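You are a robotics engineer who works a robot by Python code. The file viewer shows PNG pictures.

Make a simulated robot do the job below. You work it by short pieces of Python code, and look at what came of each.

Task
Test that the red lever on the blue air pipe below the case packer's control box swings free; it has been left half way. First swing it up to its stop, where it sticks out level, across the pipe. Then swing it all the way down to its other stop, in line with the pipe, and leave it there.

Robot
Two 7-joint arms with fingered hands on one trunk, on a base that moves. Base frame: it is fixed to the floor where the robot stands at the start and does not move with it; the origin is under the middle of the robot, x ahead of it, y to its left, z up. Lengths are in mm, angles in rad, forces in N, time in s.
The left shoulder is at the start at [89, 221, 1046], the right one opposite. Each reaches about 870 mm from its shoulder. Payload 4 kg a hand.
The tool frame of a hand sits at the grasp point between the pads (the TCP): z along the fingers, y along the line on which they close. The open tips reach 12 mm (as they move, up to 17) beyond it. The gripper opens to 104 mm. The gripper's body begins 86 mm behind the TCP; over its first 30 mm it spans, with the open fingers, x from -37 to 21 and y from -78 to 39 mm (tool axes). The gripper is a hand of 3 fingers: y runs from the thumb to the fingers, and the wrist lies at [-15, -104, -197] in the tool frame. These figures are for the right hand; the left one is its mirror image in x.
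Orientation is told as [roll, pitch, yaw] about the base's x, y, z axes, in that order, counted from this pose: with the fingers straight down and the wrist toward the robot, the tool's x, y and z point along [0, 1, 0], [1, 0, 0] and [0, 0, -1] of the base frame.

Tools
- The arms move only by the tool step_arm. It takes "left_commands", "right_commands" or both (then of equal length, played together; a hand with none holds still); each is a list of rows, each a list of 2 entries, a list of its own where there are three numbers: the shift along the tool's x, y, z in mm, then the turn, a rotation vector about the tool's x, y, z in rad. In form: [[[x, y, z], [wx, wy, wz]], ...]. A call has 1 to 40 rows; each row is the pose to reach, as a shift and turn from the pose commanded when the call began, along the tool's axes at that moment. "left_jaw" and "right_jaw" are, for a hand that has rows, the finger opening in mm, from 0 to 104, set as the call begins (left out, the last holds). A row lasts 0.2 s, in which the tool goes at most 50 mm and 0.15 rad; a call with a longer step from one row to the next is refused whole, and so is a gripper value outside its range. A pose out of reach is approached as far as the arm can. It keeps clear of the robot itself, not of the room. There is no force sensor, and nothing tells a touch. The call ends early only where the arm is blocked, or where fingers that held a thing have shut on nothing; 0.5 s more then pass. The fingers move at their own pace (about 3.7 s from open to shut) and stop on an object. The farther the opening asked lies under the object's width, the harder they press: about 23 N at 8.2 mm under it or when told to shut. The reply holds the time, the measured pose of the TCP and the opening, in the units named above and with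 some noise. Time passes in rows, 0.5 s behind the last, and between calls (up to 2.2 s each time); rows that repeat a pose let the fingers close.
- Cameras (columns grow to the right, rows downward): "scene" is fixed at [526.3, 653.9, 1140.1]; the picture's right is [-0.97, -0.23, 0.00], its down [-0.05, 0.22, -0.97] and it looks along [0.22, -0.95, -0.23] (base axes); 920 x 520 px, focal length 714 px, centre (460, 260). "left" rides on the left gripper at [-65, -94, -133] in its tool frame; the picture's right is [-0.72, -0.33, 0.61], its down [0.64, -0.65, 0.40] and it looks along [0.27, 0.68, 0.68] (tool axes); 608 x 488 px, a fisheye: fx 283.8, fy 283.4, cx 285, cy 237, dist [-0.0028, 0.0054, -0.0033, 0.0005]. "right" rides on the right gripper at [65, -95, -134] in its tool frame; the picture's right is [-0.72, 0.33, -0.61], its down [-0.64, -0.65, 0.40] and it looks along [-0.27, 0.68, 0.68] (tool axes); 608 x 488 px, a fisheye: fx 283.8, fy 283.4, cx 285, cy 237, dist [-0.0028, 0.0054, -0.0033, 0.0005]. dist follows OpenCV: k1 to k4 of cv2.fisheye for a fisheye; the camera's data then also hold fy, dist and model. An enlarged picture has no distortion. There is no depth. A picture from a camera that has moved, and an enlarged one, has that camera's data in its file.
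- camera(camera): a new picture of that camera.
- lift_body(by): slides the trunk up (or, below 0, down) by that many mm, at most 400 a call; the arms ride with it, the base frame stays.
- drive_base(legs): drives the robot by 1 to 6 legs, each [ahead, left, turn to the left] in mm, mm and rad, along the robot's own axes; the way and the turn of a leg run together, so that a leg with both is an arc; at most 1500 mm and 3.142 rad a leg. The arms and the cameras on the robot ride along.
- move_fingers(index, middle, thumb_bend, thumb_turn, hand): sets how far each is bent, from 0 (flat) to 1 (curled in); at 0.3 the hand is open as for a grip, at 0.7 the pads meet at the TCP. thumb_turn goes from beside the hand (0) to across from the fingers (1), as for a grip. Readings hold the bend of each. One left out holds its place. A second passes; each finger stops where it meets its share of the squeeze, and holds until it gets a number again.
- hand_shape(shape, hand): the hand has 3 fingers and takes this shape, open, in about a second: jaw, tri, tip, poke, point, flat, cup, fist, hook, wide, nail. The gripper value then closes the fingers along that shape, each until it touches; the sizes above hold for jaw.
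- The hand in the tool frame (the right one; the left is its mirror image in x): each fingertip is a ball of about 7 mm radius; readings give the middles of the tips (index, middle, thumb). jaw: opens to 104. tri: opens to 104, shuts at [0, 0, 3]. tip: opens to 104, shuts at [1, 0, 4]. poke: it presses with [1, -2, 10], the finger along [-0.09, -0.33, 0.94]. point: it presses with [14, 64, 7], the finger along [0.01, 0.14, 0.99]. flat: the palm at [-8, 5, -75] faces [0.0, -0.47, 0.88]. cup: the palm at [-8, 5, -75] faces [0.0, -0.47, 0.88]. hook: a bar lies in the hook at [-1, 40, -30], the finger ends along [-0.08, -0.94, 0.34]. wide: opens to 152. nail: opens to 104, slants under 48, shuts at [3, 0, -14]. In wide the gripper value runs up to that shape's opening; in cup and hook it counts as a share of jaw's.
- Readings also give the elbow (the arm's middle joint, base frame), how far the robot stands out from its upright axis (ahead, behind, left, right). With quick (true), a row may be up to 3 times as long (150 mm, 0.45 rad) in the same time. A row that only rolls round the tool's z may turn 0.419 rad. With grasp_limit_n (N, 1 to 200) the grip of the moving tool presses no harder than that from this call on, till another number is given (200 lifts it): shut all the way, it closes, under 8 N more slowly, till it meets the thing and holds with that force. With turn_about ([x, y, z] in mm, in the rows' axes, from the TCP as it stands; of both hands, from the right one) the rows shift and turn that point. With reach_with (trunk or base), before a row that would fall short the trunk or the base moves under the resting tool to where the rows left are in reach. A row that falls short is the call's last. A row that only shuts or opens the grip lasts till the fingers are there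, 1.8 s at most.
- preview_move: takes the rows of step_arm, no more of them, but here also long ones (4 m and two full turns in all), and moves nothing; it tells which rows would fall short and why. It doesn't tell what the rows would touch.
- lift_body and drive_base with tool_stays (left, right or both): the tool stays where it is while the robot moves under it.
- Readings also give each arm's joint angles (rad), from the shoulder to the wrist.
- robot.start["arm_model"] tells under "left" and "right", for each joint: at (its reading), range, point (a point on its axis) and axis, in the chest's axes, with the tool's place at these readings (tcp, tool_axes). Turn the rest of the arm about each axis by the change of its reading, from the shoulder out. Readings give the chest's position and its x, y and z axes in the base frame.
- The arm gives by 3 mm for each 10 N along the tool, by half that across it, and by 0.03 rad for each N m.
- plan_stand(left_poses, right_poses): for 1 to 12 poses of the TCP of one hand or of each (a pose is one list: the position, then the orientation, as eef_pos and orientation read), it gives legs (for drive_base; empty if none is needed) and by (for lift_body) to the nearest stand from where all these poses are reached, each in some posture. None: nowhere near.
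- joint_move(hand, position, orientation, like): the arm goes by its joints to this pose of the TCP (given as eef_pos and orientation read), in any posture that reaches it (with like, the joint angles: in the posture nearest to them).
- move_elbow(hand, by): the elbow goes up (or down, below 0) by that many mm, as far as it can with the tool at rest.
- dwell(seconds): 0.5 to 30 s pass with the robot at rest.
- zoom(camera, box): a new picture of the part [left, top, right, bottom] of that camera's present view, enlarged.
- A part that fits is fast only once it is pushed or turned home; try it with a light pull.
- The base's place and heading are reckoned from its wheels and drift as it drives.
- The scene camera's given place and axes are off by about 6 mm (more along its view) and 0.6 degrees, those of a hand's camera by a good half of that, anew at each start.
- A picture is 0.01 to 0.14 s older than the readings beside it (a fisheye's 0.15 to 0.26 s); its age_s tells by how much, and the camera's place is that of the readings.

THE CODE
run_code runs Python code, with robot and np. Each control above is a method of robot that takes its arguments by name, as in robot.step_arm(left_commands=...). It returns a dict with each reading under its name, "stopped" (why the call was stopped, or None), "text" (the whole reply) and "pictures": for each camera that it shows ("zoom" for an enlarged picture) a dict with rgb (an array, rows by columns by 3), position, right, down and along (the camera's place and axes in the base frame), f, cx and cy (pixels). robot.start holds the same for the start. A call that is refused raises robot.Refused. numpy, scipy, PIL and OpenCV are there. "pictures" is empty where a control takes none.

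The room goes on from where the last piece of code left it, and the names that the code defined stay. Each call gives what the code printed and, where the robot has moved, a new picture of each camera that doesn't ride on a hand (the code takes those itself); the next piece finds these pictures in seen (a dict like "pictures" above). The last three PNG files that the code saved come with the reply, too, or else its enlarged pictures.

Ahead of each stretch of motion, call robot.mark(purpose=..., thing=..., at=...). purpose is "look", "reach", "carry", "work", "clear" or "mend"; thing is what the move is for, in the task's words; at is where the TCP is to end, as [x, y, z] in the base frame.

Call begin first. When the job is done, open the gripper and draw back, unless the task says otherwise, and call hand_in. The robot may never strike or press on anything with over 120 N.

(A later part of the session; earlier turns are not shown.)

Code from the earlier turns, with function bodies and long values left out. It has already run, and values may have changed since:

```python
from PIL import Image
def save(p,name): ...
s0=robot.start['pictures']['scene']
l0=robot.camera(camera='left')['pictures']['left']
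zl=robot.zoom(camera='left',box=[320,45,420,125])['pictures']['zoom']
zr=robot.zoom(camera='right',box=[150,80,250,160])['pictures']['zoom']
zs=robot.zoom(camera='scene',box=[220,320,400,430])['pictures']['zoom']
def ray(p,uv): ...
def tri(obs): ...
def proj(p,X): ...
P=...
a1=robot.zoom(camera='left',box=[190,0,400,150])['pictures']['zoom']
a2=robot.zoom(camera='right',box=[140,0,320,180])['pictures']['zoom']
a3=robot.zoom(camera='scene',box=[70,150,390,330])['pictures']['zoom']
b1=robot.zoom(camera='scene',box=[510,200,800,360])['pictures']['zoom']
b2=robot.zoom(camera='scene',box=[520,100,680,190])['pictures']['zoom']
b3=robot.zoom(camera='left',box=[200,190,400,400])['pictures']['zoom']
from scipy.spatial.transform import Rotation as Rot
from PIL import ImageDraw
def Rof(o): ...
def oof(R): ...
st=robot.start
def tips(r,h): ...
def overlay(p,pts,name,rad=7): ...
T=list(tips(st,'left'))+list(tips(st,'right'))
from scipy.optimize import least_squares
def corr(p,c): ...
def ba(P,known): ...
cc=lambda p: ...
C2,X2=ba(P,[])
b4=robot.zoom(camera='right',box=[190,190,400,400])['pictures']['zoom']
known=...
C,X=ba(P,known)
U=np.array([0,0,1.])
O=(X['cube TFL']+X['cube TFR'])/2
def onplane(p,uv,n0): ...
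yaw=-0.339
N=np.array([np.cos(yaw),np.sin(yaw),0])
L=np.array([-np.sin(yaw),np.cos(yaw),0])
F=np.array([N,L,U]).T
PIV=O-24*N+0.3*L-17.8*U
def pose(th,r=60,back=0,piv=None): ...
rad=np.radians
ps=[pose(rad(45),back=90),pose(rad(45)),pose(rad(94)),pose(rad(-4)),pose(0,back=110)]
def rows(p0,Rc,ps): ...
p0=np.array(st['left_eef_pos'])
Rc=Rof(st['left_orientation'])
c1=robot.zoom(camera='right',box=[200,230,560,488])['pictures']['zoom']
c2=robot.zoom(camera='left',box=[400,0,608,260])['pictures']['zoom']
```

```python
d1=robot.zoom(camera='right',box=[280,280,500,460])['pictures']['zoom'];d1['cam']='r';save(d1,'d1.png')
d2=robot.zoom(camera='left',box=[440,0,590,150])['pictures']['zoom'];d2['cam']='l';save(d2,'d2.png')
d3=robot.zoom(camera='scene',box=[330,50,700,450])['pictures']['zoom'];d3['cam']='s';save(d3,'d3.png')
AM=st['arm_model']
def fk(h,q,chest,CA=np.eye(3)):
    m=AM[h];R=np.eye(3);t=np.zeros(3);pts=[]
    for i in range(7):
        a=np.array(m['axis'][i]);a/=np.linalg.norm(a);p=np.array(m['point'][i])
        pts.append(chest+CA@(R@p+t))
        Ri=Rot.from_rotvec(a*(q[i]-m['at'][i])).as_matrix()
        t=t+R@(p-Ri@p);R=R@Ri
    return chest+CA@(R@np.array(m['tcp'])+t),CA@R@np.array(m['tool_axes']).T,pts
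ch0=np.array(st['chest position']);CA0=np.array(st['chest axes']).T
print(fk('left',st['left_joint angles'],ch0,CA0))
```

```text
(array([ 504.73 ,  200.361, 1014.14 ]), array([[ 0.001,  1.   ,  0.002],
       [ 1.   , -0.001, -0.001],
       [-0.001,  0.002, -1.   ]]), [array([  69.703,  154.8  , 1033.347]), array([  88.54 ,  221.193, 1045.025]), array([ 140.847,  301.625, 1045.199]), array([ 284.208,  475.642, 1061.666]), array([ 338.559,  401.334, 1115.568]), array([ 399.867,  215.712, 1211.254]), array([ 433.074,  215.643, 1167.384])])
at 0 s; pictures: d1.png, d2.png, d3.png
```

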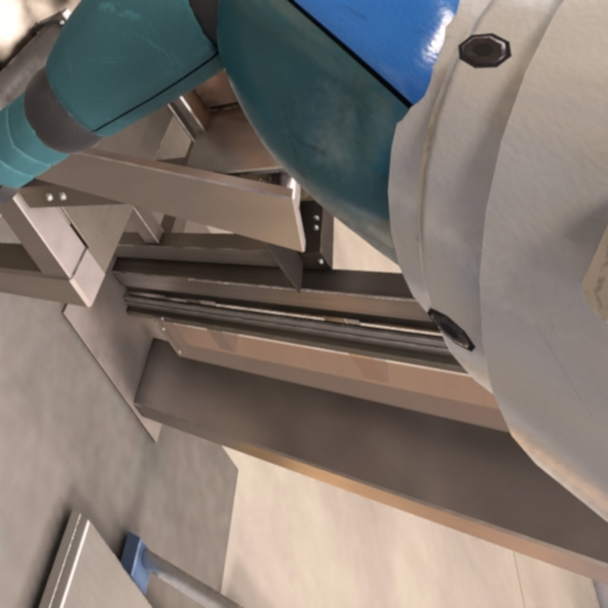

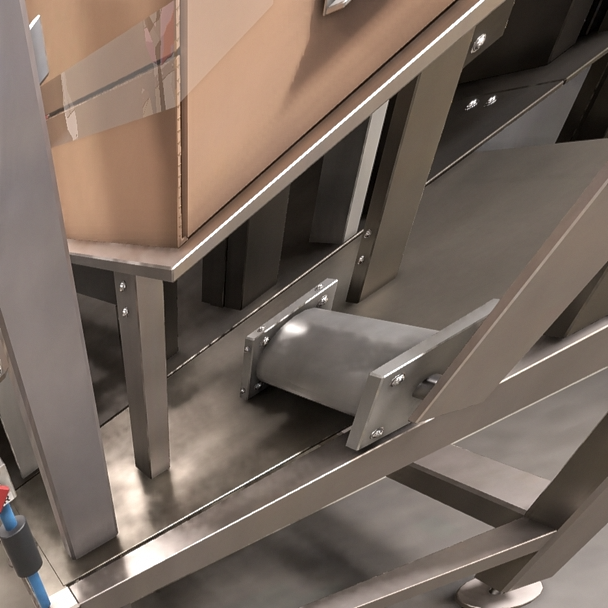

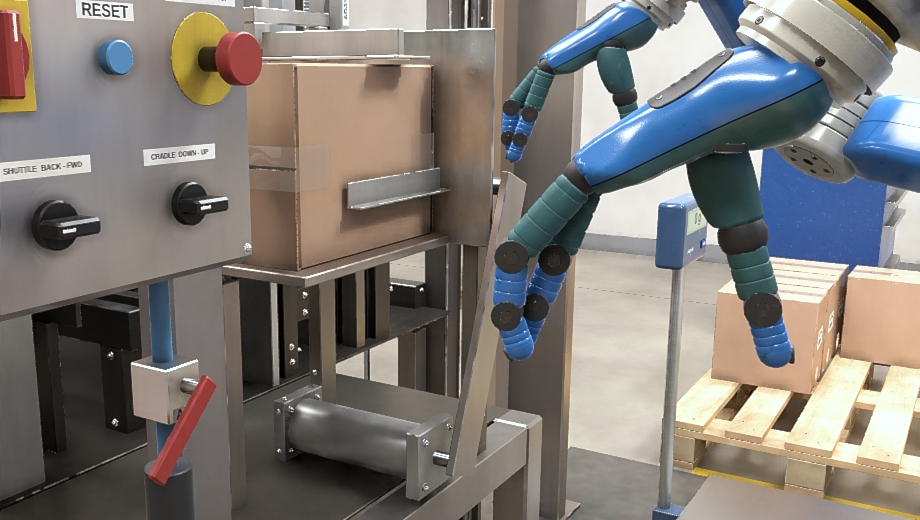

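```python
def tr(*o):
    Q,e=tri([(cc(p),uv) for p,uv in o]);return Q,(Q-O)@F,e
print('cradle corner',tr((d3,(304,281)),(d2,(172,270))))
print('slant arm bottom',tr((d3,(448,473)),(d2,(413,420))))
print('slant arm top',tr((d3,(526,183)),(d1,(294,190))))
print('frame corner',tr((d3,(541,417)),(d1,(92,306))))
print('estop',tr((s0,(349,95)),(c2,(297,73))))
def onz(p,uv,z):
    o,d=ray(cc(p),uv);return o+d*(z-o[2])/d[2]
print('machine foot',onz(l0,(452,241),0),onz(l0,(585,173),0),'bench legs',onz(l0,(390,400),0),onz(l0,(363,266),0),'pole',onz(l0,(404,253),0),'wheel',onz(l0,(483,410),50),'scale',onz(d1,(78,513),100))
rng=np.array(AM['left']['range'])
def ik(p,R,q0,chest,CA=CA0,w=0.02):
    def res(q):
        pp,RR,pts=fk('left',q,chest,CA)
        m=np.minimum(q-rng[:,0],rng[:,1]-q)
        return np.r_[(pp-p)/100,Rot.from_matrix(R.T@RR).as_rotvec()*2,w*(q-q0),0.05*np.maximum(0,0.5-m)]
    s=least_squares(res,np.clip(q0,rng[:,0]+1e-3,rng[:,1]-1e-3),bounds=(rng[:,0],rng[:,1]))
    pp,RR,pts=fk('left',s.x,chest,CA)
    return s.x,np.linalg.norm(pp-p),np.linalg.norm(Rot.from_matrix(R.T@RR).as_rotvec()),pts
def interp(a,b,n):
    rv=Rot.from_matrix(a[1].T@b[1]).as_rotvec()
    return [(a[0]+(b[0]-a[0])*s,a[1]@Rot.from_rotvec(rv*s).as_matrix()) for s in np.linspace(0,1,n+1)[1:]]
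def sim(sh,posef=pose):
    sh=np.array(sh,float);q=np.array(st['left_joint angles'])
    segs=[interp((p0+sh,Rc),posef(rad(45),back=90),8),interp(posef(rad(45),back=90),posef(rad(45)),2),[posef(rad(a)) for a in (60,75,93)],[posef(rad(a)) for a in (70,45,20,-3)],[posef(0,back=120)]]
    print('shift',sh)
    for sg in segs:
        mm=9
        for p,R in sg:
            q,e,er,pts=ik(p,R,q,ch0+sh);mm=min(mm,np.minimum(q-rng[:,0],rng[:,1]-q).min())
        print('  ',q,round(e,1),round(er,3),round(mm,2),'elbow',pts[3].round(),'wrist',pts[5].round())
for sh in ([150,-75,-100],[150,0,-100],[130,0,-150],[120,0,-200]): sim(sh)
```

```text
cradle corner (array([ 843.645, -281.728,  919.781]), array([  34.174, -217.045,   31.274]), [0.9, 0.9])
slant arm bottom (array([ 708.017, -438.069,  641.677]), array([ -41.744, -409.59 , -246.83 ]), [1.1, 1.1])
slant arm top (array([ 641.593, -543.6  , 1013.218]), array([ -69.294, -531.204,  124.711]), [15.5, 15.5])
frame corner (array([ 617.997, -786.872,  596.576]), array([ -10.649, -768.477, -291.931]), [1.8, 1.8])
estop (array([ 804.089,  -33.605, 1149.026]), array([-85.642,   3.803, 260.519]), [0.1, 0.1])
machine foot [881.119 -76.499   0.   ] [ 638.227 -771.568    0.   ] bench legs [492.92  502.438   0.   ] [1075.541  303.432    0.   ] pole [990.6   117.559   0.   ] wheel [261.04  210.331  50.   ] scale [  380.492 -1351.804   100.   ]
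shift [ 150.  -75. -100.]
   [ 0.48   0.509 -0.766  1.891 -1.226 -1.09   2.417] 0.0 0.0 0.11 elbow [395. 273. 690.] wrist [583.  19. 744.]
   [ 0.666  0.368 -0.74   1.532 -1.257 -1.003  2.54 ] 0.0 0.0 0.46 elbow [448. 220. 710.] wrist [668. -11. 744.]
   [ 0.811  0.7   -0.895  1.542 -1.55  -0.766  2.385] 0.0 0.0 0.51 elbow [468. 304. 783.] wrist [702.  84. 770.]
   [ 0.594 -0.02  -0.51   1.578 -0.974 -1.158  2.644] 0.0 0.0 0.36 elbow [420. 108. 680.] wrist [639. -94. 801.]
   [ 0.306  0.102 -0.636  2.036 -1.02  -1.258  2.493] 0.0 0.0 0.48 elbow [342. 158. 635.] wrist [527. -50. 796.]
shift [ 150.    0. -100.]
   [ 0.689  0.431 -0.993  1.778 -1.171 -1.316  2.421] 0.0 0.0 0.13 elbow [449. 310. 717.] wrist [583.  19. 744.]
   [ 0.833  0.275 -0.926  1.39  -1.187 -1.181  2.564] 0.0 0.0 0.44 elbow [483. 252. 738.] wrist [668. -11. 744.]
   [ 0.982  0.599 -1.104  1.473 -1.381 -0.92   2.268] 0.0 0.0 0.53 elbow [505. 336. 807.] wrist [702.  84. 770.]
   [ 0.74  -0.103 -0.625  1.376 -1.001 -1.273  2.779] 0.0 0.0 0.22 elbow [445. 146. 709.] wrist [639. -94. 801.]
   [ 0.465  0.031 -0.789  1.868 -1.069 -1.424  2.596] 0.0 0.0 0.41 elbow [384. 201. 655.] wrist [527. -50. 796.]
shift [ 130.    0. -150.]
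   [ 0.791  0.451 -0.948  1.795 -1.048 -1.309  2.35 ] 0.0 0.0 0.16 elbow [454. 309. 693.] wrist [583.  19. 744.]
   [ 0.949  0.311 -0.926  1.393 -1.054 -1.181  2.512] 0.0 0.0 0.49 elbow [487. 254. 722.] wrist [668. -11. 744.]
   [ 1.104  0.632 -1.125  1.456 -1.257 -0.893  2.254] 0.0 0.0 0.57 elbow [502. 335. 795.] wrist [702.  84. 770.]
   [ 0.872 -0.076 -0.595  1.356 -0.892 -1.312  2.724] 0.0 0.0 0.28 elbow [455. 145. 690.] wrist [639. -94. 801.]
   [ 0.625  0.058 -0.75   1.873 -0.942 -1.509  2.535] 0.0 0.0 0.46 elbow [408. 201. 634.] wrist [527. -50. 796.]
shift [ 120.    0. -200.]
   [ 0.891  0.477 -0.914  1.822 -0.926 -1.322  2.279] 0.0 0.0 0.19 elbow [466. 309. 672.] wrist [583.  19. 744.]
   [ 1.044  0.344 -0.912  1.414 -0.938 -1.183  2.446] 0.0 0.0 0.56 elbow [494. 256. 701.] wrist [668. -11. 744.]
   [ 1.199  0.664 -1.122  1.46  -1.142 -0.855  2.215] 0.0 0.0 0.63 elbow [501. 335. 777.] wrist [702.  84. 770.]
   [ 0.993 -0.042 -0.58   1.353 -0.786 -1.365  2.674] 0.0 0.0 0.33 elbow [469. 146. 672.] wrist [639. -94. 801.]
   [ 0.743  0.052 -0.691  1.881 -0.862 -1.564  2.453] 0.0 0.0 0.44 elbow [427. 192. 610.] wrist [527. -50. 796.]
at 0 s; pictures: none, as the robot has not moved
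```

```python
def sim(sh,hd=0,posef=pose):
    sh=np.array(sh,float);q=np.array(st['left_joint angles']);Z=Rot.from_euler('z',hd).as_matrix()
    segs=[interp((Z@p0+sh,Z@Rc),posef(rad(45),back=90),10),interp(posef(rad(45),back=90),posef(rad(45)),2),[posef(rad(a)) for a in (60,75,93)],[posef(rad(a)) for a in (70,45,20,-3)],[posef(0,back=120)]]
    print('shift',sh,hd,'right tips local',((Z@np.array([633,-248,1055])+sh-O)@F).round(),'left tips local',((Z@np.array([582,200,1005])+sh-O)@F).round())
    for sg in segs:
        mm=9;j=None
        for p,R in sg:
            q,e,er,pts=ik(p,R,q,Z@ch0+sh,Z@CA0);m=np.minimum(q-rng[:,0],rng[:,1]-q)
            if m.min()<mm: mm=m.min();j=m.argmin()+1
        print('  ',q,round(e,1),round(er,3),round(mm,2),j,'elbow',pts[3].round(),'wrist',pts[5].round())
sim([110,-20,-150],-0.15);sim([120,-30,-120],-0.15);sim([150,-30,0],-0.15);sim([90,-20,-150],-0.3)
```

```text
shift [ 110.  -20. -150.] -0.15 right tips local [ -76. -339.   16.] left tips local [-211.   92.  -34.]
   [ 0.601  0.578 -0.729  1.894 -1.076 -1.223  2.308] 0.0 0.0 0.14 4 elbow [438. 296. 673.] wrist [583.  19. 744.]
   [ 0.786  0.469 -0.734  1.518 -1.089 -1.116  2.454] 0.0 0.0 0.55 7 elbow [480. 245. 699.] wrist [668. -11. 744.]
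   [ 0.904  0.811 -0.905  1.549 -1.316 -0.811  2.239] 0.0 0.0 0.62 7 elbow [492. 328. 773.] wrist [702.  84. 770.]
   [ 0.749  0.043 -0.427  1.509 -0.915 -1.272  2.621] 0.0 0.0 0.38 7 elbow [448. 126. 665.] wrist [639. -94. 801.]
   [ 0.481  0.119 -0.546  1.991 -0.974 -1.42   2.437] 0.0 0.0 0.52 2 elbow [388. 173. 611.] wrist [527. -50. 796.]
shift [ 120.  -30. -120.] -0.15 right tips local [ -64. -345.   46.] left tips local [-198.   85.   -4.]
   [ 0.513  0.568 -0.721  1.894 -1.159 -1.193  2.359] 0.0 0.0 0.12 4 elbow [425. 292. 685.] wrist [583.  19. 744.]
   [ 0.708  0.461 -0.721  1.529 -1.166 -1.101  2.497] 0.0 0.0 0.51 7 elbow [472. 241. 710.] wrist [668. -11. 744.]
   [ 0.822  0.803 -0.88   1.562 -1.404 -0.821  2.28 ] 0.0 0.0 0.57 7 elbow [488. 324. 783.] wrist [702.  84. 770.]
   [ 0.657  0.028 -0.421  1.54  -0.973 -1.225  2.641] 0.0 0.0 0.36 7 elbow [436. 121. 674.] wrist [639. -94. 801.]
   [ 0.374  0.109 -0.549  2.006 -1.031 -1.348  2.473] 0.0 0.0 0.51 4 elbow [367. 170. 624.] wrist [527. -50. 796.]
shift [150. -30.   0.] -0.15 right tips local [ -35. -335.  166.] left tips local [-170.   95.  116.]
   [ 0.337  0.483 -0.801  1.714 -1.464 -1.203  2.634] 0.0 0.0 0.08 4 elbow [401. 283. 765.] wrist [583.  19. 744.]
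   [ 0.52   0.333 -0.721  1.362 -1.499 -1.093  2.751] 0.0 0.0 0.25 7 elbow [450. 222. 778.] wrist [668. -11. 744.]
   [ 0.62   0.665 -0.873  1.438 -1.742 -0.915  2.456] 0.0 0.0 0.33 7 elbow [480. 307. 836.] wrist [702.  84. 770.]
   [ 0.431 -0.052 -0.443  1.433 -1.242 -1.073  2.888] 0.0 0.0 0.11 7 elbow [401. 117. 753.] wrist [639. -94. 801.]
   [ 0.084  0.029 -0.578  1.864 -1.321 -1.112  2.757] 0.0 0.0 0.25 7 elbow [303. 166. 716.] wrist [527. -50. 796.]
shift [  90.  -20. -150.] -0.3 right tips local [-121. -444.   16.] left tips local [-190.    2.  -34.]
   [ 0.464  0.687 -0.566  1.951 -1.068 -1.209  2.302] 0.0 0.0 0.12 4 elbow [435. 294. 669.] wrist [583.  19. 744.]
   [ 0.662  0.597 -0.586  1.59  -1.085 -1.099  2.43 ] 0.0 0.0 0.57 7 elbow [478. 243. 691.] wrist [668. -11. 744.]
   [ 0.74   0.955 -0.738  1.605 -1.323 -0.79   2.239] 0.0 0.0 0.63 7 elbow [489. 325. 768.] wrist [702.  84. 770.]
   [ 0.67   0.144 -0.288  1.596 -0.912 -1.261  2.57 ] 0.0 0.0 0.43 7 elbow [447. 116. 652.] wrist [639. -94. 801.]
   [ 0.4    0.185 -0.387  2.06  -0.97  -1.396  2.399] 0.0 0.0 0.45 4 elbow [384. 163. 603.] wrist [527. -50. 796.]
at 0 s; pictures: none, as the robot has not moved
```

```python
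e1=robot.zoom(camera='right',box=[0,0,220,220])['pictures']['zoom'];e1['cam']='r';save(e1,'e1.png')
e2=robot.zoom(camera='left',box=[120,120,440,480])['pictures']['zoom'];e2['cam']='l';save(e2,'e2.png')
print('bench far corner top',tr((a1,(158,549)),(a2,(127,141))))
Q=tr((a1,(158,549)),(a2,(127,141)))[0]
for uv in ((222,456),(222,350),(224,250),(90,412)):
    q=onz(l0,uv,Q[2]);print(q,(q-O)@F)
def elbowpath(sh,hd):
    sh=np.array(sh,float);q=np.array(st['left_joint angles']);Z=Rot.from_euler('z',hd).as_matrix()
    for p,R in interp((Z@p0+sh,Z@Rc),pose(rad(45),back=90),12):
        q,e,er,pts=ik(p,R,q,Z@ch0+sh,Z@CA0);print(q,round(e,1),'elbow',((pts[3]-O)@F).round(),pts[3].round())
elbowpath([110,-50,-150],-0.15)
```

```text
bench far corner top (array([1072.747,  265.07 ,  857.147]), array([ 68.403, 374.82 , -31.36 ]), [0.8, 0.8])
[450.002 494.167 857.147] [-595.085  383.789  -31.36 ]
[608.093 429.747 857.147] [-424.569  375.608  -31.36 ]
[782.77  368.53  857.147] [-239.476  375.962  -31.36 ]
[ 701.778 1178.719  857.147] [-585.282 1113.108  -31.36 ]
[ 1.144  1.318 -0.571  2.215  1.221 -1.576  1.145] 0.0 elbow [-567.  287.   35.] [445. 394. 923.]
[ 1.053  1.318 -0.527  2.27   1.081 -1.504  1.233] 0.0 elbow [-575.  291.   19.] [439. 400. 908.]
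[ 0.958  1.298 -0.488  2.316  0.915 -1.448  1.323] 0.0 elbow [-579.  293.   -1.] [435. 404. 888.]
[ 0.863  1.256 -0.461  2.352  0.724 -1.408  1.41 ] 0.0 elbow [-581.  292.  -25.] [433. 403. 863.]
[ 0.773  1.193 -0.449  2.373  0.512 -1.378  1.486] 0.0 elbow [-581.  288.  -54.] [432. 399. 834.]
[ 0.691  1.112 -0.453  2.377  0.285 -1.346  1.552] 0.0 elbow [-580.  280.  -87.] [430. 391. 801.]
[ 0.62   1.018 -0.469  2.358  0.051 -1.303  1.616] 0.0 elbow [-579.  267. -122.] [426. 378. 767.]
[ 0.559  0.919 -0.491  2.317 -0.185 -1.247  1.688] 0.0 elbow [-579.  249. -155.] [421. 362. 734.]
[ 0.513  0.819 -0.516  2.253 -0.42  -1.184  1.785] 0.0 elbow [-578.  228. -185.] [415. 342. 704.]
[ 0.485  0.725 -0.542  2.167 -0.654 -1.126  1.916] 0.0 elbow [-575.  206. -208.] [410. 320. 680.]
[ 0.48   0.644 -0.573  2.06  -0.883 -1.097  2.088] 0.0 elbow [-569.  186. -224.] [409. 299. 664.]
[ 0.5    0.575 -0.609  1.934 -1.095 -1.111  2.285] 0.0 elbow [-557.  167. -233.] [414. 277. 656.]
at 0 s; pictures: e1.png, e2.png
```

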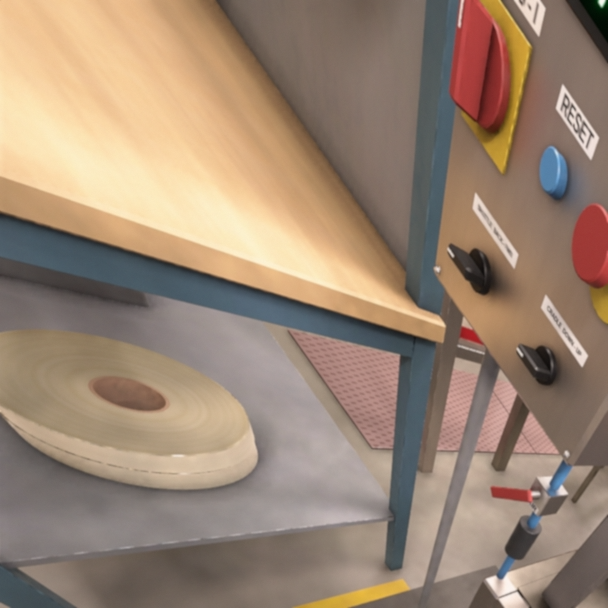

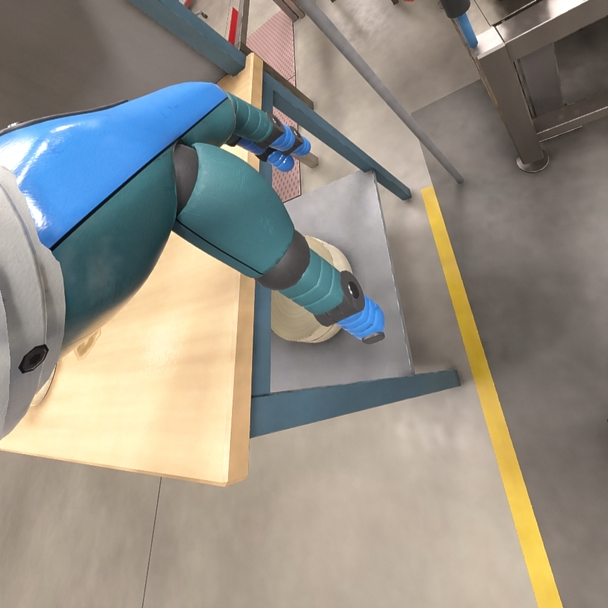

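```python
def ik(h,p,R,q0,chest,CA=CA0,w=0.02):
    def res(q):
        pp,RR,pts=fk(h,q,chest,CA)
        m=np.minimum(q-rng[:,0],rng[:,1]-q)
        return np.r_[(pp-p)/100,Rot.from_matrix(R.T@RR).as_rotvec()*2,w*(q-q0),0.05*np.maximum(0,0.5-m)]
    s=least_squares(res,np.clip(q0,rng[:,0]+1e-3,rng[:,1]-1e-3),bounds=(rng[:,0],rng[:,1]))
    pp,RR,pts=fk(h,s.x,chest,CA)
    return s.x,np.linalg.norm(pp-p),np.linalg.norm(Rot.from_matrix(R.T@RR).as_rotvec()),pts
def sim(h,sh,hd=0,posef=pose):
    sh=np.array(sh,float);q=np.array(st[h+'_joint angles']);Z=Rot.from_euler('z',hd).as_matrix()
    p0=np.array(st[h+'_eef_pos']);Rc=Rof(st[h+'_orientation'])
    segs=[interp((Z@p0+sh,Z@Rc),posef(rad(45),back=90),10),interp(posef(rad(45),back=90),posef(rad(45)),2),[posef(rad(a)) for a in (60,75,93)],[posef(rad(a)) for a in (70,45,20,-3)],[posef(0,back=120)]]
    print(h,'shift',sh,hd,'right tips local',((Z@np.array([633,-248,1055])+sh-O)@F).round(),'left elbow local',((Z@np.array(st['left_elbow'])+sh-O)@F).round())
    for sg in segs:
        mm=9;j=None
        for p,R in sg:
            q,e,er,pts=ik(h,p,R,q,Z@ch0+sh,Z@CA0);m=np.minimum(q-rng[:,0],rng[:,1]-q)
            if m.min()<mm: mm=m.min();j=m.argmin()+1
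        print('  ',q,round(e,1),round(er,3),round(mm,2),j,'elbow',((pts[3]-O)@F).round(),'wrist',pts[5].round())
def poseB(th,**k):
    p,R=pose(th,**k);return p,R@np.diag([-1,-1,1])
sim('right',[130,0,0]);sim('right',[130,30,-60],0.1);sim('right',[140,30,0],0.1,poseB);sim('right',[140,30,-80],0.1,poseB)
def onl(p,uv,l0_):
    o,d=ray(cc(p),uv);t=(l0_-(o-O)@L)/(d@L);return (o+t*d-O)@F
print(onl(d3,(511,172),-410),onl(d3,(456,474),-410))
```

```text
right shift [130.   0.   0.] 0 right tips local [ -53. -212.  166.] left elbow local [-623.  355.  174.]
   [ 1.857 -0.061 -2.566  1.506 -2.862  1.835 -1.13 ] 6.4 0.076 0.0 5 elbow [-350. -136.  188.] wrist [570.  18. 776.]
   [ 1.774  0.003 -2.566  1.228 -2.862  1.583 -1.193] 12.8 0.186 0.0 3 elbow [-331. -156.  171.] wrist [651.  14. 790.]
   [ 1.574 -0.108 -2.541  0.775 -2.81   1.778 -0.595] 0.0 0.0 0.0 3 elbow [-347. -148.  100.] wrist [692.  56. 769.]
   [ 1.954  0.151 -2.566  1.526 -2.862  1.171 -1.915] 15.5 0.226 0.0 3 elbow [-323. -180.  243.] wrist [636. -29. 849.]
   [ 2.071  0.008 -2.566  1.875 -2.862  1.526 -1.693] 8.5 0.091 0.0 3 elbow [-363. -140.  259.] wrist [521. -23. 832.]
right shift [130.  30. -60.] 0.1 right tips local [ -64. -116.  106.] left elbow local [-688.  392.  114.]
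   [ 1.981  0.162 -2.566  1.785 -2.862  1.915 -1.101] 8.0 0.092 0.0 5 elbow [-337. -113.  193.] wrist [570.  24. 774.]
   [ 1.905  0.228 -2.566  1.511 -2.862  1.677 -1.164] 14.4 0.204 0.0 5 elbow [-316. -132.  176.] wrist [653.  24. 784.]
   [ 1.809  0.138 -2.566  1.234 -2.714  1.905 -0.472] 0.0 0.0 0.0 3 elbow [-322. -115.  136.] wrist [692.  56. 769.]
   [ 2.073  0.41  -2.566  1.755 -2.862  1.187 -1.975] 18.7 0.268 0.0 3 elbow [-315. -175.  246.] wrist [638. -17. 853.]
   [ 2.171  0.254 -2.566  2.103 -2.862  1.566 -1.739] 13.2 0.137 0.0 3 elbow [-354. -131.  259.] wrist [519.  -8. 832.]
right shift [140.  30.   0.] 0.1 right tips local [ -55. -112.  166.] left elbow local [-678.  395.  174.]
   [ 1.838  0.185 -2.129  1.365 -1.886  1.628  1.606] 0.0 0.0 0.17 5 elbow [-314. -113.  216.] wrist [632. 158. 891.]
   [ 1.712  0.22  -2.1    1.071 -2.02   1.527  1.369] 0.0 0.0 0.43 6 elbow [-297. -130.  181.] wrist [717. 128. 891.]
   [ 1.763  0.555 -1.875  1.451 -2.222  1.222  2.005] 0.0 0.0 0.54 3 elbow [-261. -215.  233.] wrist [698.  74. 979.]
   [ 1.553  0.119 -2.26   0.944 -2.228  1.855  0.782] 0.0 0.0 0.15 6 elbow [-307. -122.  117.] wrist [708. 103. 790.]
   [ 1.747  0.018 -2.321  1.329 -1.863  1.976  1.149] 0.0 0.0 0.03 6 elbow [-336.  -85.  167.] wrist [597. 147. 796.]
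right shift [140.  30. -80.] 0.1 right tips local [ -55. -112.   86.] left elbow local [-678.  395.   94.]
   [ 2.026  0.261 -2.126  1.463 -1.77   1.619  1.541] 0.0 0.0 0.23 4 elbow [-327. -124.  202.] wrist [632. 158. 891.]
   [ 1.888  0.298 -2.11   1.185 -1.91   1.54   1.317] 0.0 0.0 0.43 6 elbow [-302. -139.  164.] wrist [717. 128. 891.]
   [ 1.928  0.612 -1.891  1.479 -2.061  1.219  1.912] 0.0 0.0 0.53 3 elbow [-275. -224.  209.] wrist [698.  74. 979.]
   [ 1.784  0.197 -2.307  1.161 -2.079  1.853  0.794] 0.0 0.0 0.15 6 elbow [-304. -123.  118.] wrist [708. 103. 790.]
   [ 2.006  0.06  -2.348  1.5   -1.705  1.902  1.13 ] 0.0 0.0 0.1 6 elbow [-355.  -81.  169.] wrist [597. 147. 796.]
[-115.99  -410.     139.784] [ -52.12  -410.    -244.917]
at 0 s; pictures: none, as the robot has not moved
```

```python
SH=np.array([125,-45,-150.]);HD=-0.04
sim('left',SH,HD)
Z=Rot.from_euler('z',HD).as_matrix()
pp,Rp=pose(rad(45),back=100)
prel=Z.T@(pp-SH);Rrel=Z.T@Rp
print(prel,oof(Rrel),np.linalg.norm(Rot.from_matrix(Rc.T@Rrel).as_rotvec()))
def ease(n):
    v=np.minimum(1,np.minimum(np.arange(1,n+1),np.arange(n,0,-1))/3.);return np.cumsum(v)/v.sum()
def path(a,b,n):
    rv=Rot.from_matrix(a[1].T@b[1]).as_rotvec()
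    return [(a[0]+(b[0]-a[0])*s,a[1]@Rot.from_rotvec(rv*s).as_matrix()) for s in ease(n)]
pa=path((p0,Rc),(prel,Rrel),18)
r=robot.preview_move(left_commands=rows(p0,Rc,pa));print(r['text']);print(r.keys())
q=np.array(st['left_joint angles'])
for p,R in pa:
    q,e,er,pts=ik('left',p,R,q,ch0);print(q,round(e,1),((pts[3]+[0,0,-150]-O)@F).round())
```

```text
left shift [ 125.  -45. -150.] -0.04 right tips local [ -44. -283.   16.] left elbow local [-591.  306.   24.]
   [ 0.62   0.517 -0.761  1.886 -1.085 -1.16   2.311] 0.0 0.0 0.15 4 elbow [-552.  178. -221.] wrist [583.  19. 744.]
   [ 0.806  0.397 -0.762  1.507 -1.107 -1.066  2.461] 0.0 0.0 0.54 7 elbow [-492.  145. -193.] wrist [668. -11. 744.]
   [ 0.946  0.73  -0.936  1.524 -1.364 -0.773  2.285] 0.0 0.0 0.6 7 elbow [-507.  227. -118.] wrist [702.  84. 770.]
   [ 0.764  0.008 -0.5    1.511 -0.882 -1.26   2.626] 0.0 0.0 0.38 7 elbow [-477.   32. -222.] wrist [639. -94. 801.]
   [ 0.499  0.11  -0.618  1.997 -0.934 -1.408  2.445] 0.0 0.0 0.51 2 elbow [-550.   58. -275.] wrist [527. -50. 796.]
[652.9    87.037 978.281] [-1.571 -0.785  1.272] 1.6317867863022915
every row is in reach
left fingertips at the last pose, as now bent (base frame): [[665.0, 122.0, 1025.0], [670.0, 134.0, 1014.0], [642.0, 47.0, 938.0]]
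dict_keys(['stopped', 'text', 'every row is in reach', 'left fingertips at the last pose, as now bent (base frame)', 'pictures'])
[ 1.24   1.329 -0.65   2.174  1.326 -1.61   1.093] 0.0 [-764.  314.   52.]
[ 1.238  1.355 -0.676  2.205  1.283 -1.54   1.149] 0.0 [-771.  315.   55.]
[ 1.176  1.349 -0.641  2.247  1.182 -1.49   1.223] 0.0 [-774.  317.   43.]
[ 1.109  1.332 -0.607  2.286  1.066 -1.452  1.299] 0.0 [-774.  319.   29.]
[ 1.04   1.301 -0.578  2.32   0.934 -1.425  1.372] 0.0 [-773.  319.   12.]
[ 0.971  1.258 -0.554  2.349  0.788 -1.41   1.439] 0.0 [-769.  318.   -8.]
[ 0.904  1.202 -0.54   2.37   0.629 -1.4    1.497] 0.0 [-765.  315.  -31.]
[ 0.84   1.136 -0.535  2.382  0.461 -1.391  1.545] 0.0 [-759.  309.  -57.]
[ 0.779  1.062 -0.54   2.382  0.286 -1.376  1.585] 0.0 [-754.  301.  -85.]
[ 0.723  0.984 -0.553  2.37   0.108 -1.351  1.621] 0.0 [-749.  290. -113.]
[ 0.672  0.903 -0.571  2.345 -0.072 -1.315  1.661] 0.0 [-746.  276. -140.]
[ 0.627  0.823 -0.591  2.307 -0.251 -1.268  1.712] 0.0 [-743.  260. -165.]
[ 0.59   0.744 -0.612  2.255 -0.429 -1.215  1.779] 0.0 [-740.  242. -188.]
[ 0.563  0.669 -0.634  2.19  -0.605 -1.165  1.868] 0.0 [-736.  224. -207.]
[ 0.549  0.602 -0.658  2.112 -0.781 -1.127  1.983] 0.0 [-731.  207. -221.]
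[ 0.55   0.543 -0.686  2.023 -0.951 -1.112  2.121] 0.0 [-723.  192. -230.]
[ 0.558  0.505 -0.705  1.957 -1.06  -1.114  2.22 ] 0.0 [-717.  182. -234.]
[ 0.563  0.487 -0.713  1.922 -1.112 -1.119  2.27 ] 0.0 [-713.  177. -236.]
at 0 s; pictures: scene
```

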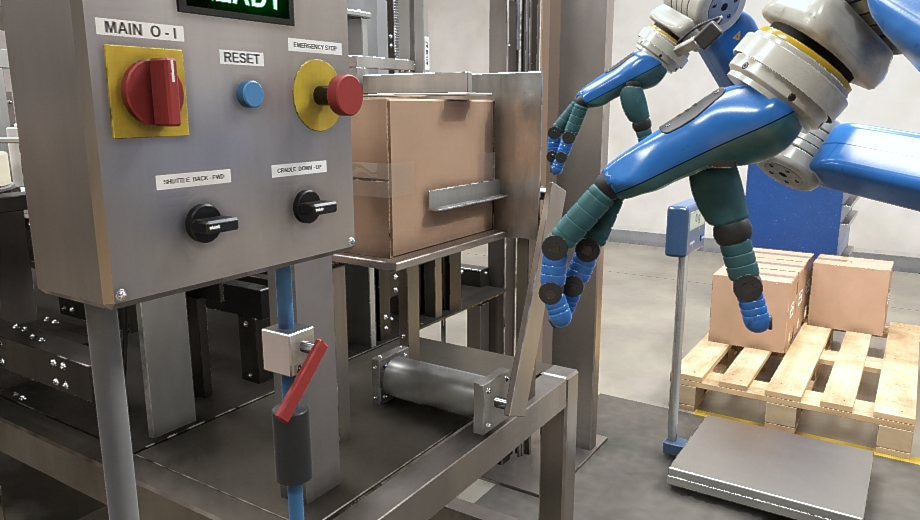

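```python
robot.mark(purpose='reach',thing='red lever on the blue air pipe',at=[float(v) for v in pose(rad(45))[0]])
r=robot.step_arm(left_commands=rows(p0,Rc,pa),left_jaw=55);print(r['text'])
print('elbow local',(np.array(r['left_elbow'])-O)@F,'after drive',(Z@np.array(r['left_elbow'])+SH-O)@F)
r1=r
```

```text
t: 4.7
left_eef_pos: [653.0, 88.3, 978.8]
left_orientation: [-1.576, -0.79, 1.279]
left_opening: 54.6
left_shape: jaw
left_bend: [0.49, 0.49, 0.49, 1.0]
left_fingertips: [[-5.3, 34.3, 3.5], [11.2, 33.9, 3.0], [-0.3, -35.6, 2.7]]
left_joint angles: [0.63, 0.569, -0.801, 1.941, -1.066, -1.218, 2.316]
left_elbow: [282.9, 357.6, 825.8]
right_eef_pos: [558.8, -248.6, 1064.4]
right_orientation: [0.003, 0.001, 0.0]
right_opening: 103.4
right_shape: jaw
right_bend: [0.3, 0.3, 0.3, 0.97]
right_fingertips: [[4.9, 57.9, 2.6], [-11.0, 57.9, 3.9], [0.4, -59.0, 2.0]]
right_joint angles: [1.236, 1.232, -0.485, 1.885, -1.834, 1.749, -2.339]
right_elbow: [290.0, -471.1, 1081.2]
left joints allow a turn about the tool's z of: [6.283, -2.094]
trunk travel left (down, up): [-449.0, 491.0]
robot x, y, heading: [-4.7, -3.2, -0.0]
stands out: [676.0, 332.0, 430.0, 550.0]
chest position: [3.0, -1.1, 1033.7]
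chest axes: [[1.0, 0.0, -0.0025], [0.0, 1.0, 0.0007], [0.0025, -0.0007, 1.0]]
elbow local [-707.262  199.425  -62.707] after drive [-557.282  192.296 -212.707]
at 5 s; pictures: scene
```

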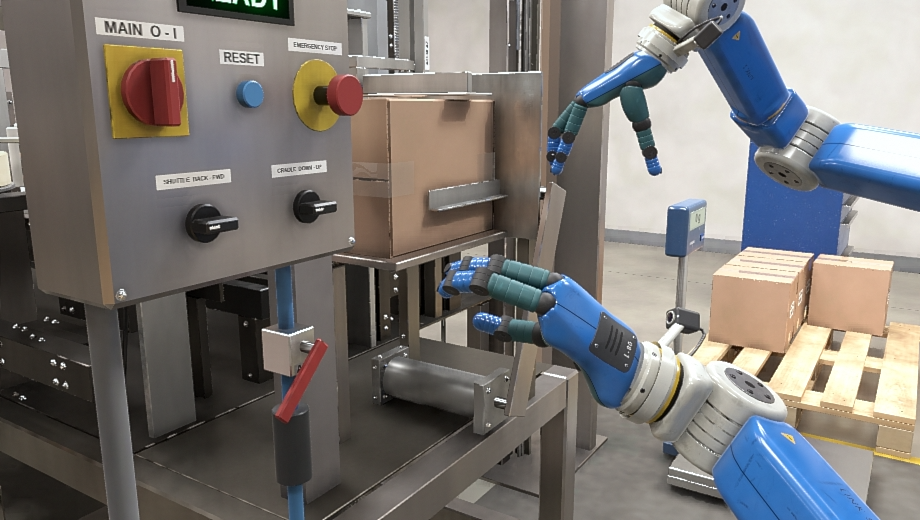

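```python
def cam(c):
    p=robot.camera(camera=c)['pictures'][c];p['cam']=c[0];return p
def zm(c,box):
    p=robot.zoom(camera=c,box=[int(b) for b in box])['pictures']['zoom'];p['cam']=c[0];return p
def zat(c,Q,half):
    p=cam(c);u,v=proj(cc(p),Q);H,W=p['rgb'].shape[:2]
    return p,zm(c,[max(0,u-half),max(0,v-half),min(W,u+half),min(H,v+half)])
l1,zl1=zat('left',PIV+20*L-20*U,65)
r2=robot.lift_body(by=-150);print(r2['stopped'],r2['left_eef_pos'])
l2,zl2=zat('left',PIV+20*L-20*U,65);save(zl2,'zl2.png')
r3=robot.drive_base(legs=[[126,-42.5,-0.04]]);print(r3['text'])
l3,zl3=zat('left',PIV+20*L-20*U,100);save(l3,'l3.png');save(zl3,'zl3.png')
print('wanted',pp,oof(Rp))
```

```text
None [651.5, 87.5, 831.7]
t: 8.9
left_eef_pos: [781.2, 18.1, 828.7]
left_orientation: [-1.578, -0.789, 1.241]
left_opening: 54.6
left_shape: jaw
left_bend: [0.49, 0.49, 0.49, 1.0]
left_fingertips: [[-5.3, 34.3, 3.5], [11.2, 33.9, 3.0], [-0.3, -35.6, 2.7]]
left_joint angles: [0.634, 0.571, -0.803, 1.939, -1.063, -1.22, 2.316]
left_elbow: [424.3, 300.2, 678.6]
right_eef_pos: [674.6, -316.7, 916.5]
right_orientation: [0.003, 0.002, -0.037]
right_opening: 103.5
right_shape: jaw
right_bend: [0.3, 0.3, 0.3, 0.97]
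right_fingertips: [[4.9, 57.9, 2.6], [-11.0, 57.9, 3.9], [0.4, -59.0, 2.0]]
right_joint angles: [1.236, 1.234, -0.487, 1.883, -1.834, 1.747, -2.34]
right_elbow: [394.8, -526.8, 930.0]
trunk travel left (down, up): [-299.0, 641.0]
robot x, y, heading: [128.9, -45.8, -0.04]
stands out: [676.0, 334.0, 431.0, 550.0]
chest position: [128.4, -45.4, 881.9]
chest axes: [[0.9992, -0.0391, -0.0022], [0.0391, 0.9992, 0.0007], [0.0022, -0.0008, 1.0]]
wanted [780.858  15.859 828.281] [-1.571 -0.785  1.232]
at 9 s; pictures: scene, zl2.png, l3.png, zl3.png
```

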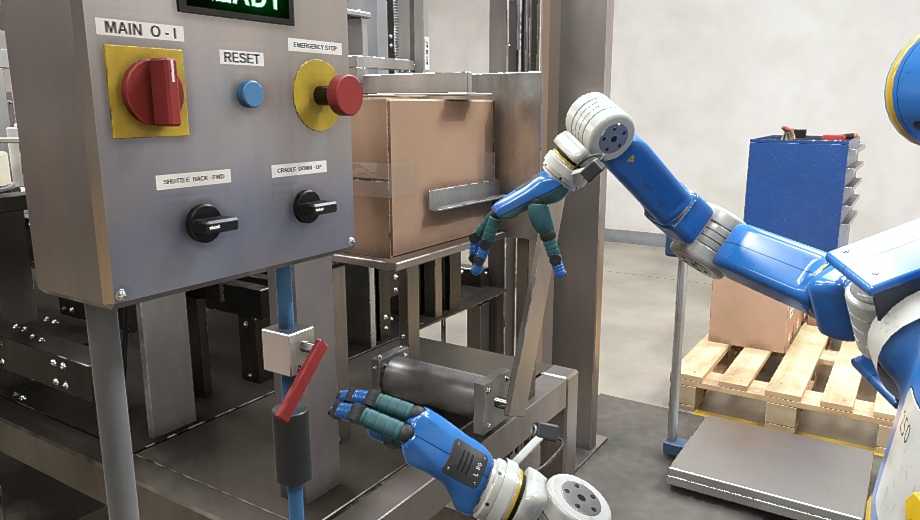

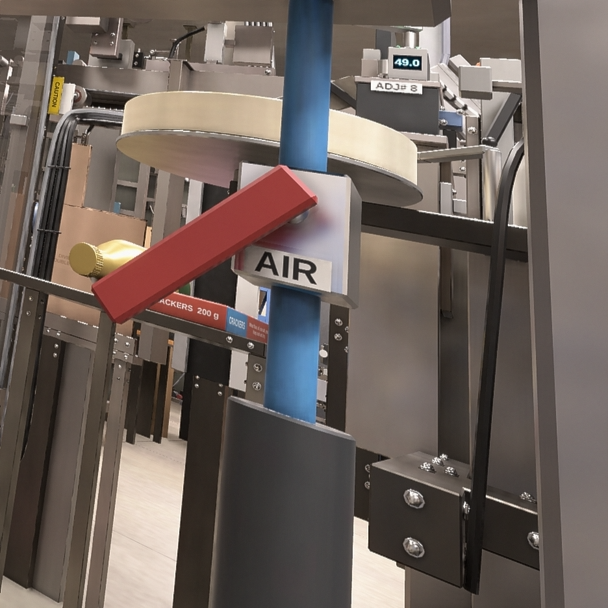

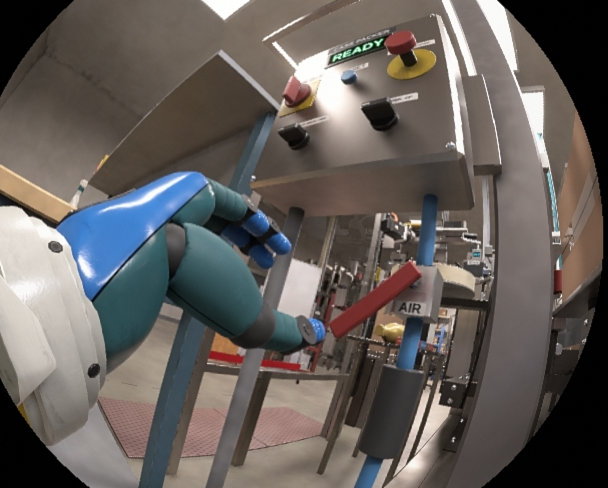

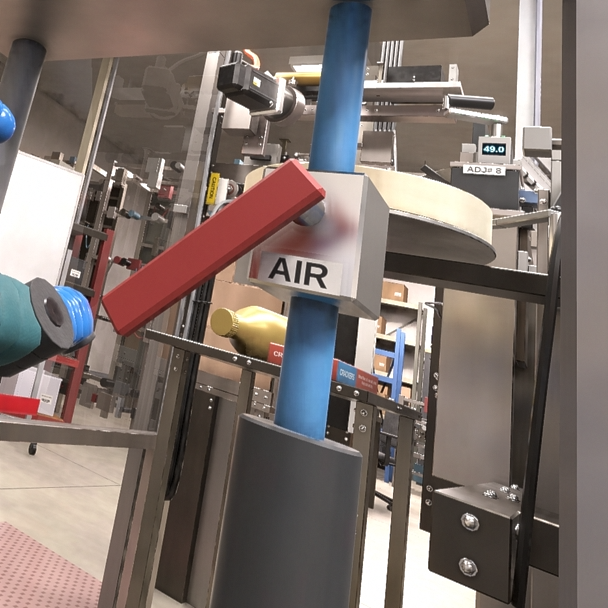

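```python
f1=zm('left',[310,230,450,370]);f2=zm('scene',[250,320,420,450]);r3c,f3=zat('right',PIV+20*L-20*U,60)
pts=[X[k] for k in X if k.startswith(('cube','lev'))]
def ov(p,name,pts,tp=()):
    p=cc(p);im=Image.fromarray(p['rgb']).copy();d=ImageDraw.Draw(im)
    for Q in pts:
        u,v=proj(p,Q);d.ellipse([u-2,v-2,u+2,v+2],outline=(0,255,0))
    for Q in tp:
        u,v=proj(p,Q);rr=p['f']*7/np.linalg.norm(Q-p['position']);d.ellipse([u-rr,v-rr,u+rr,v+rr],outline=(255,255,0))
    im.save(name)
for p,n in ((f1,'f1.png'),(f2,'f2.png'),(f3,'f3.png')): ov(p,n,pts,tips(r3,'left'))
for k in X:
    if k.startswith(('cube','lev')): print(k,proj(cc(f1),X[k]),proj(cc(f3),X[k]))
```

```text
cube TFL [332.352 152.275] [462.478 302.315]
cube TFR [494.266 164.023] [517.582 377.688]
cube TBL [382.338 200.542] [549.3   331.882]
cube TBR [526.622 208.853] [592.763 394.468]
cube BFR [475.473 369.484] [492.409 479.774]
lev top a [374.375 140.538] [419.74  337.366]
lev top b [416.988 191.307] [432.32 386.7 ]
lev tip a [ 75.732 370.785] [312.277 371.929]
lev tip b [101.357 418.358] [323.6   409.532]
at 9 s; pictures: f1.png, f2.png, f3.png
```

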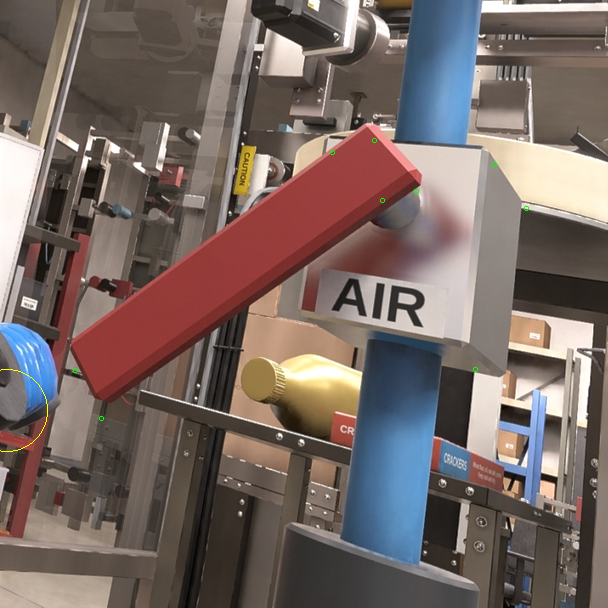

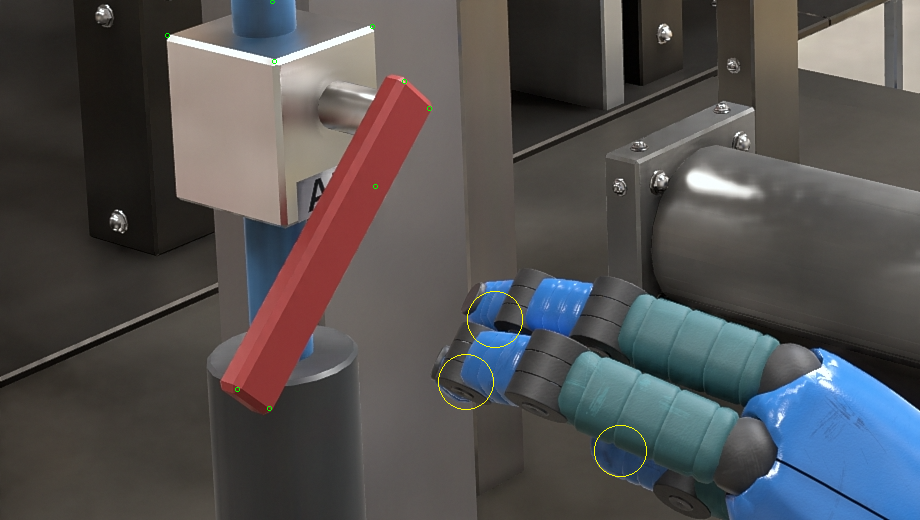

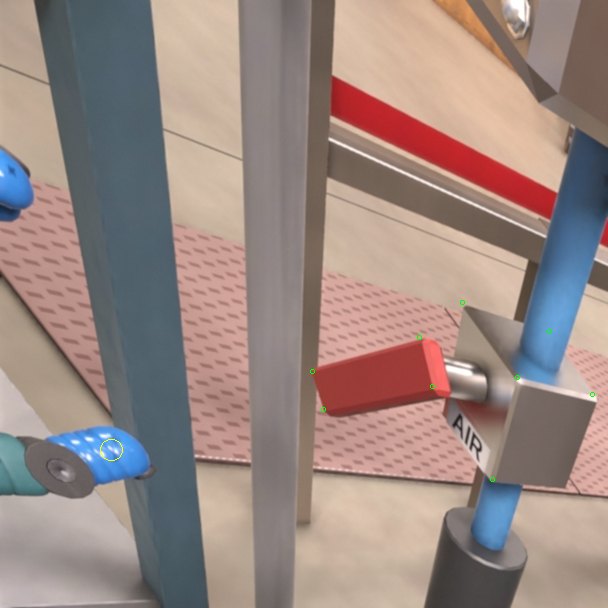

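```python
save(zl1,'zl1.png')
g1=zm('left',[240,60,470,220]);save(g1,'g1.png')
g2=zm('left',[220,200,370,350]);ov(g2,'g2.png',[],tips(r3,'left'))
```

```text
at 9 s; pictures: zl1.png, g1.png, g2.png
```

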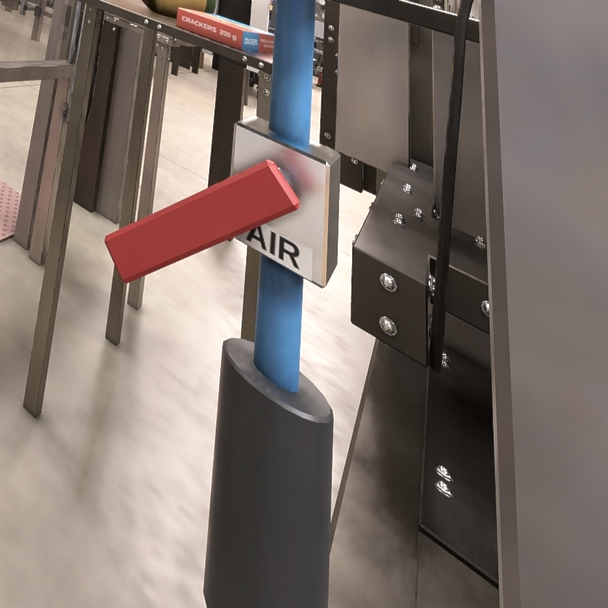

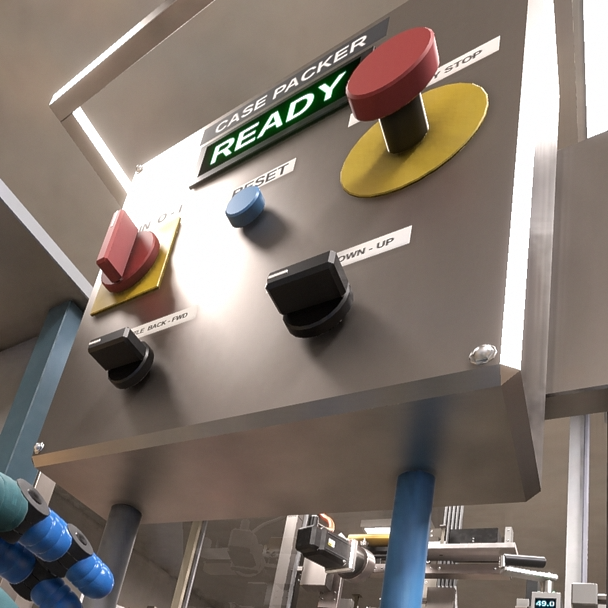

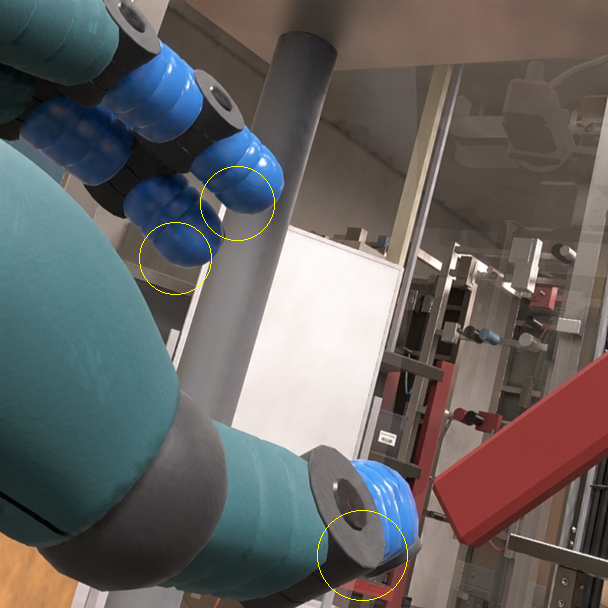

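```python
rr=robot.camera(camera='left');print(rr['text'])
def camtool(p,r,h='left'):
    R=Rof(r[h+'_orientation']);return R.T@(p['position']-np.array(r[h+'_eef_pos'])),R.T@p['right'],R.T@p['along']
print(camtool(l0,st));print(camtool(l1,r1));print(camtool(l2,r2));print(camtool(l3,r3));print(camtool(g2,r3));print(camtool(f1,r3))
print(l3['position'],f1['position'],g2['position'])
```

```text
taken
(array([ -64.789,  -94.773, -134.016]), array([-0.721, -0.323,  0.613]), array([0.27 , 0.684, 0.678]))
(array([ -67.067,  -93.496, -133.413]), array([-0.721, -0.324,  0.613]), array([0.268, 0.685, 0.678]))
(array([ -64.216,  -92.551, -132.761]), array([-0.718, -0.327,  0.614]), array([0.268, 0.684, 0.679]))
(array([ -67.773,  -92.263, -132.79 ]), array([-0.718, -0.326,  0.615]), array([0.27 , 0.684, 0.678]))
(array([ -67.773,  -92.263, -132.79 ]), array([-0.718, -0.326,  0.615]), array([0.27 , 0.684, 0.678]))
(array([ -67.773,  -92.263, -132.79 ]), array([-0.718, -0.326,  0.615]), array([0.27 , 0.684, 0.678]))
[618.7 -45.1 810.3] [618.7 -45.1 810.3] [618.7 -45.1 810.3]
at 9 s; pictures: none, as the robot has not moved
```

```python
CT=np.array([-64.789,-94.773,-134.016])
BT=np.array([[-0.720,-0.325,0.613],[0.64,-0.652,0.405],[0.269,0.684,0.678]]).T
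u_,_,vt=np.linalg.svd(BT);BT=u_@vt
def tcp_from_cam(p):
    B=np.array([p['right'],p['down'],p['along']]).T;R=B@BT.T
    u_,_,vt=np.linalg.svd(R);R=u_@vt
    return p['position']-R@CT,R
pc,Rc3=tcp_from_cam(l3);print(pc,oof(Rc3))
obs=[(f1,(372,127),'lev top a'),(f1,(415,176),'lev top b'),(f1,(72,349),'lev tip a'),(f1,(98,398),'lev tip b'),(f1,(486,148),'cube TFR'),(f1,(468,345),'cube BFR'),
(g1,(483,354),'box screw R'),(g1,(39,448),'box screw L'),(g1,(412,226),'cr TR'),(g1,(410,243),'cr BR')]
def fit(obs):
    def res(dl):
        r=list(dl/6)
        for p,uv,k in obs:
            o,d=ray(cc(p),uv);r+=list(np.cross(X[k]+dl-o,d))
        return r
    s=least_squares(res,np.zeros(3));print(np.linalg.norm(np.reshape(s.fun,(-1,3)),axis=1));return s.x
dl=fit(obs);print('shift',dl,dl@F)
dl2=fit(obs[:6]);print('shift',dl2,dl2@F)
print(fit([(zl2,(283,167),'lev top a'),(zl2,(315,198),'lev top b'),(zl2,(93,289),'lev tip a'),(zl2,(116,321),'lev tip b')])@F)
print(fit([(zl1,(271,167),'lev top a'),(zl1,(295,208),'lev top b'),(zl1,(106,243),'lev tip a'),(zl1,(124,281),'lev tip b')])@F)
print(fit([(f3,(422,342),'lev top a'),(f3,(433,389),'lev top b'),(f3,(313,374),'lev tip a'),(f3,(324,410),'lev tip b')])@F)
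for d_ in (dl,dl2):
    g=pose(rad(45.3),piv=PIV+d_);print('rel',rows(pc,Rc3,[g]))
print('by reading',rows(np.array(r3['left_eef_pos']),Rof(r3['left_orientation']),[pose(rad(45.3))]))
PV=PIV+(dl+dl2)/2
seq=[pose(rad(45.3),back=50,piv=PV)]+[pose(rad(a),piv=PV) for a in (45.3,55,65,75,85,95,80,65,50,35,20,5,-5)]+[pose(0,back=b,piv=PV) for b in (60,120)]
print(robot.preview_move(left_commands=rows(pc,Rc3,seq))['text'])
```

```text
[782.165  17.587 832.425] [-1.575 -0.79   1.24 ]
[0.89  0.833 0.835 1.528 1.12  0.732 0.849 0.158 1.438 0.734 1.174]
shift [2.154 1.112 4.756] [1.661 1.765 4.756]
[0.811 1.046 1.097 1.073 0.453 0.378 0.868]
shift [1.274 1.601 4.412] [0.669 1.934 4.412]
[0.757 0.93  0.791 1.341 0.27 ]
[-0.989  3.224  3.043]
[0.978 1.088 0.706 1.127 0.737]
[0.267 3.999 4.284]
[0.143 0.643 0.074 0.152 0.552]
[ 0.393 -0.191 -0.738]
rel [[[-0.8445126581349853, -0.06824594709476604, 101.00399356453045], [0.005994649904584187, -0.0020059140446431864, 0.0004244389502803101]]]
rel [[[-0.4803586148745636, -0.18759929790310556, 100.01144086917151], [0.005994649904584187, -0.0020059140446431864, 0.0004244389502803101]]]
by reading [[[-1.2174642717779078, -2.204020818680832, 100.41172952535955], [0.006484991256967471, 0.0006669713815878968, 0.0016107893591366031]]]
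every row is in reach
left fingertips at the last pose, as now bent (base frame): [[764.0, 15.0, 819.0], [764.0, 15.0, 802.0], [740.0, -50.0, 813.0]]
at 9 s; pictures: scene
```

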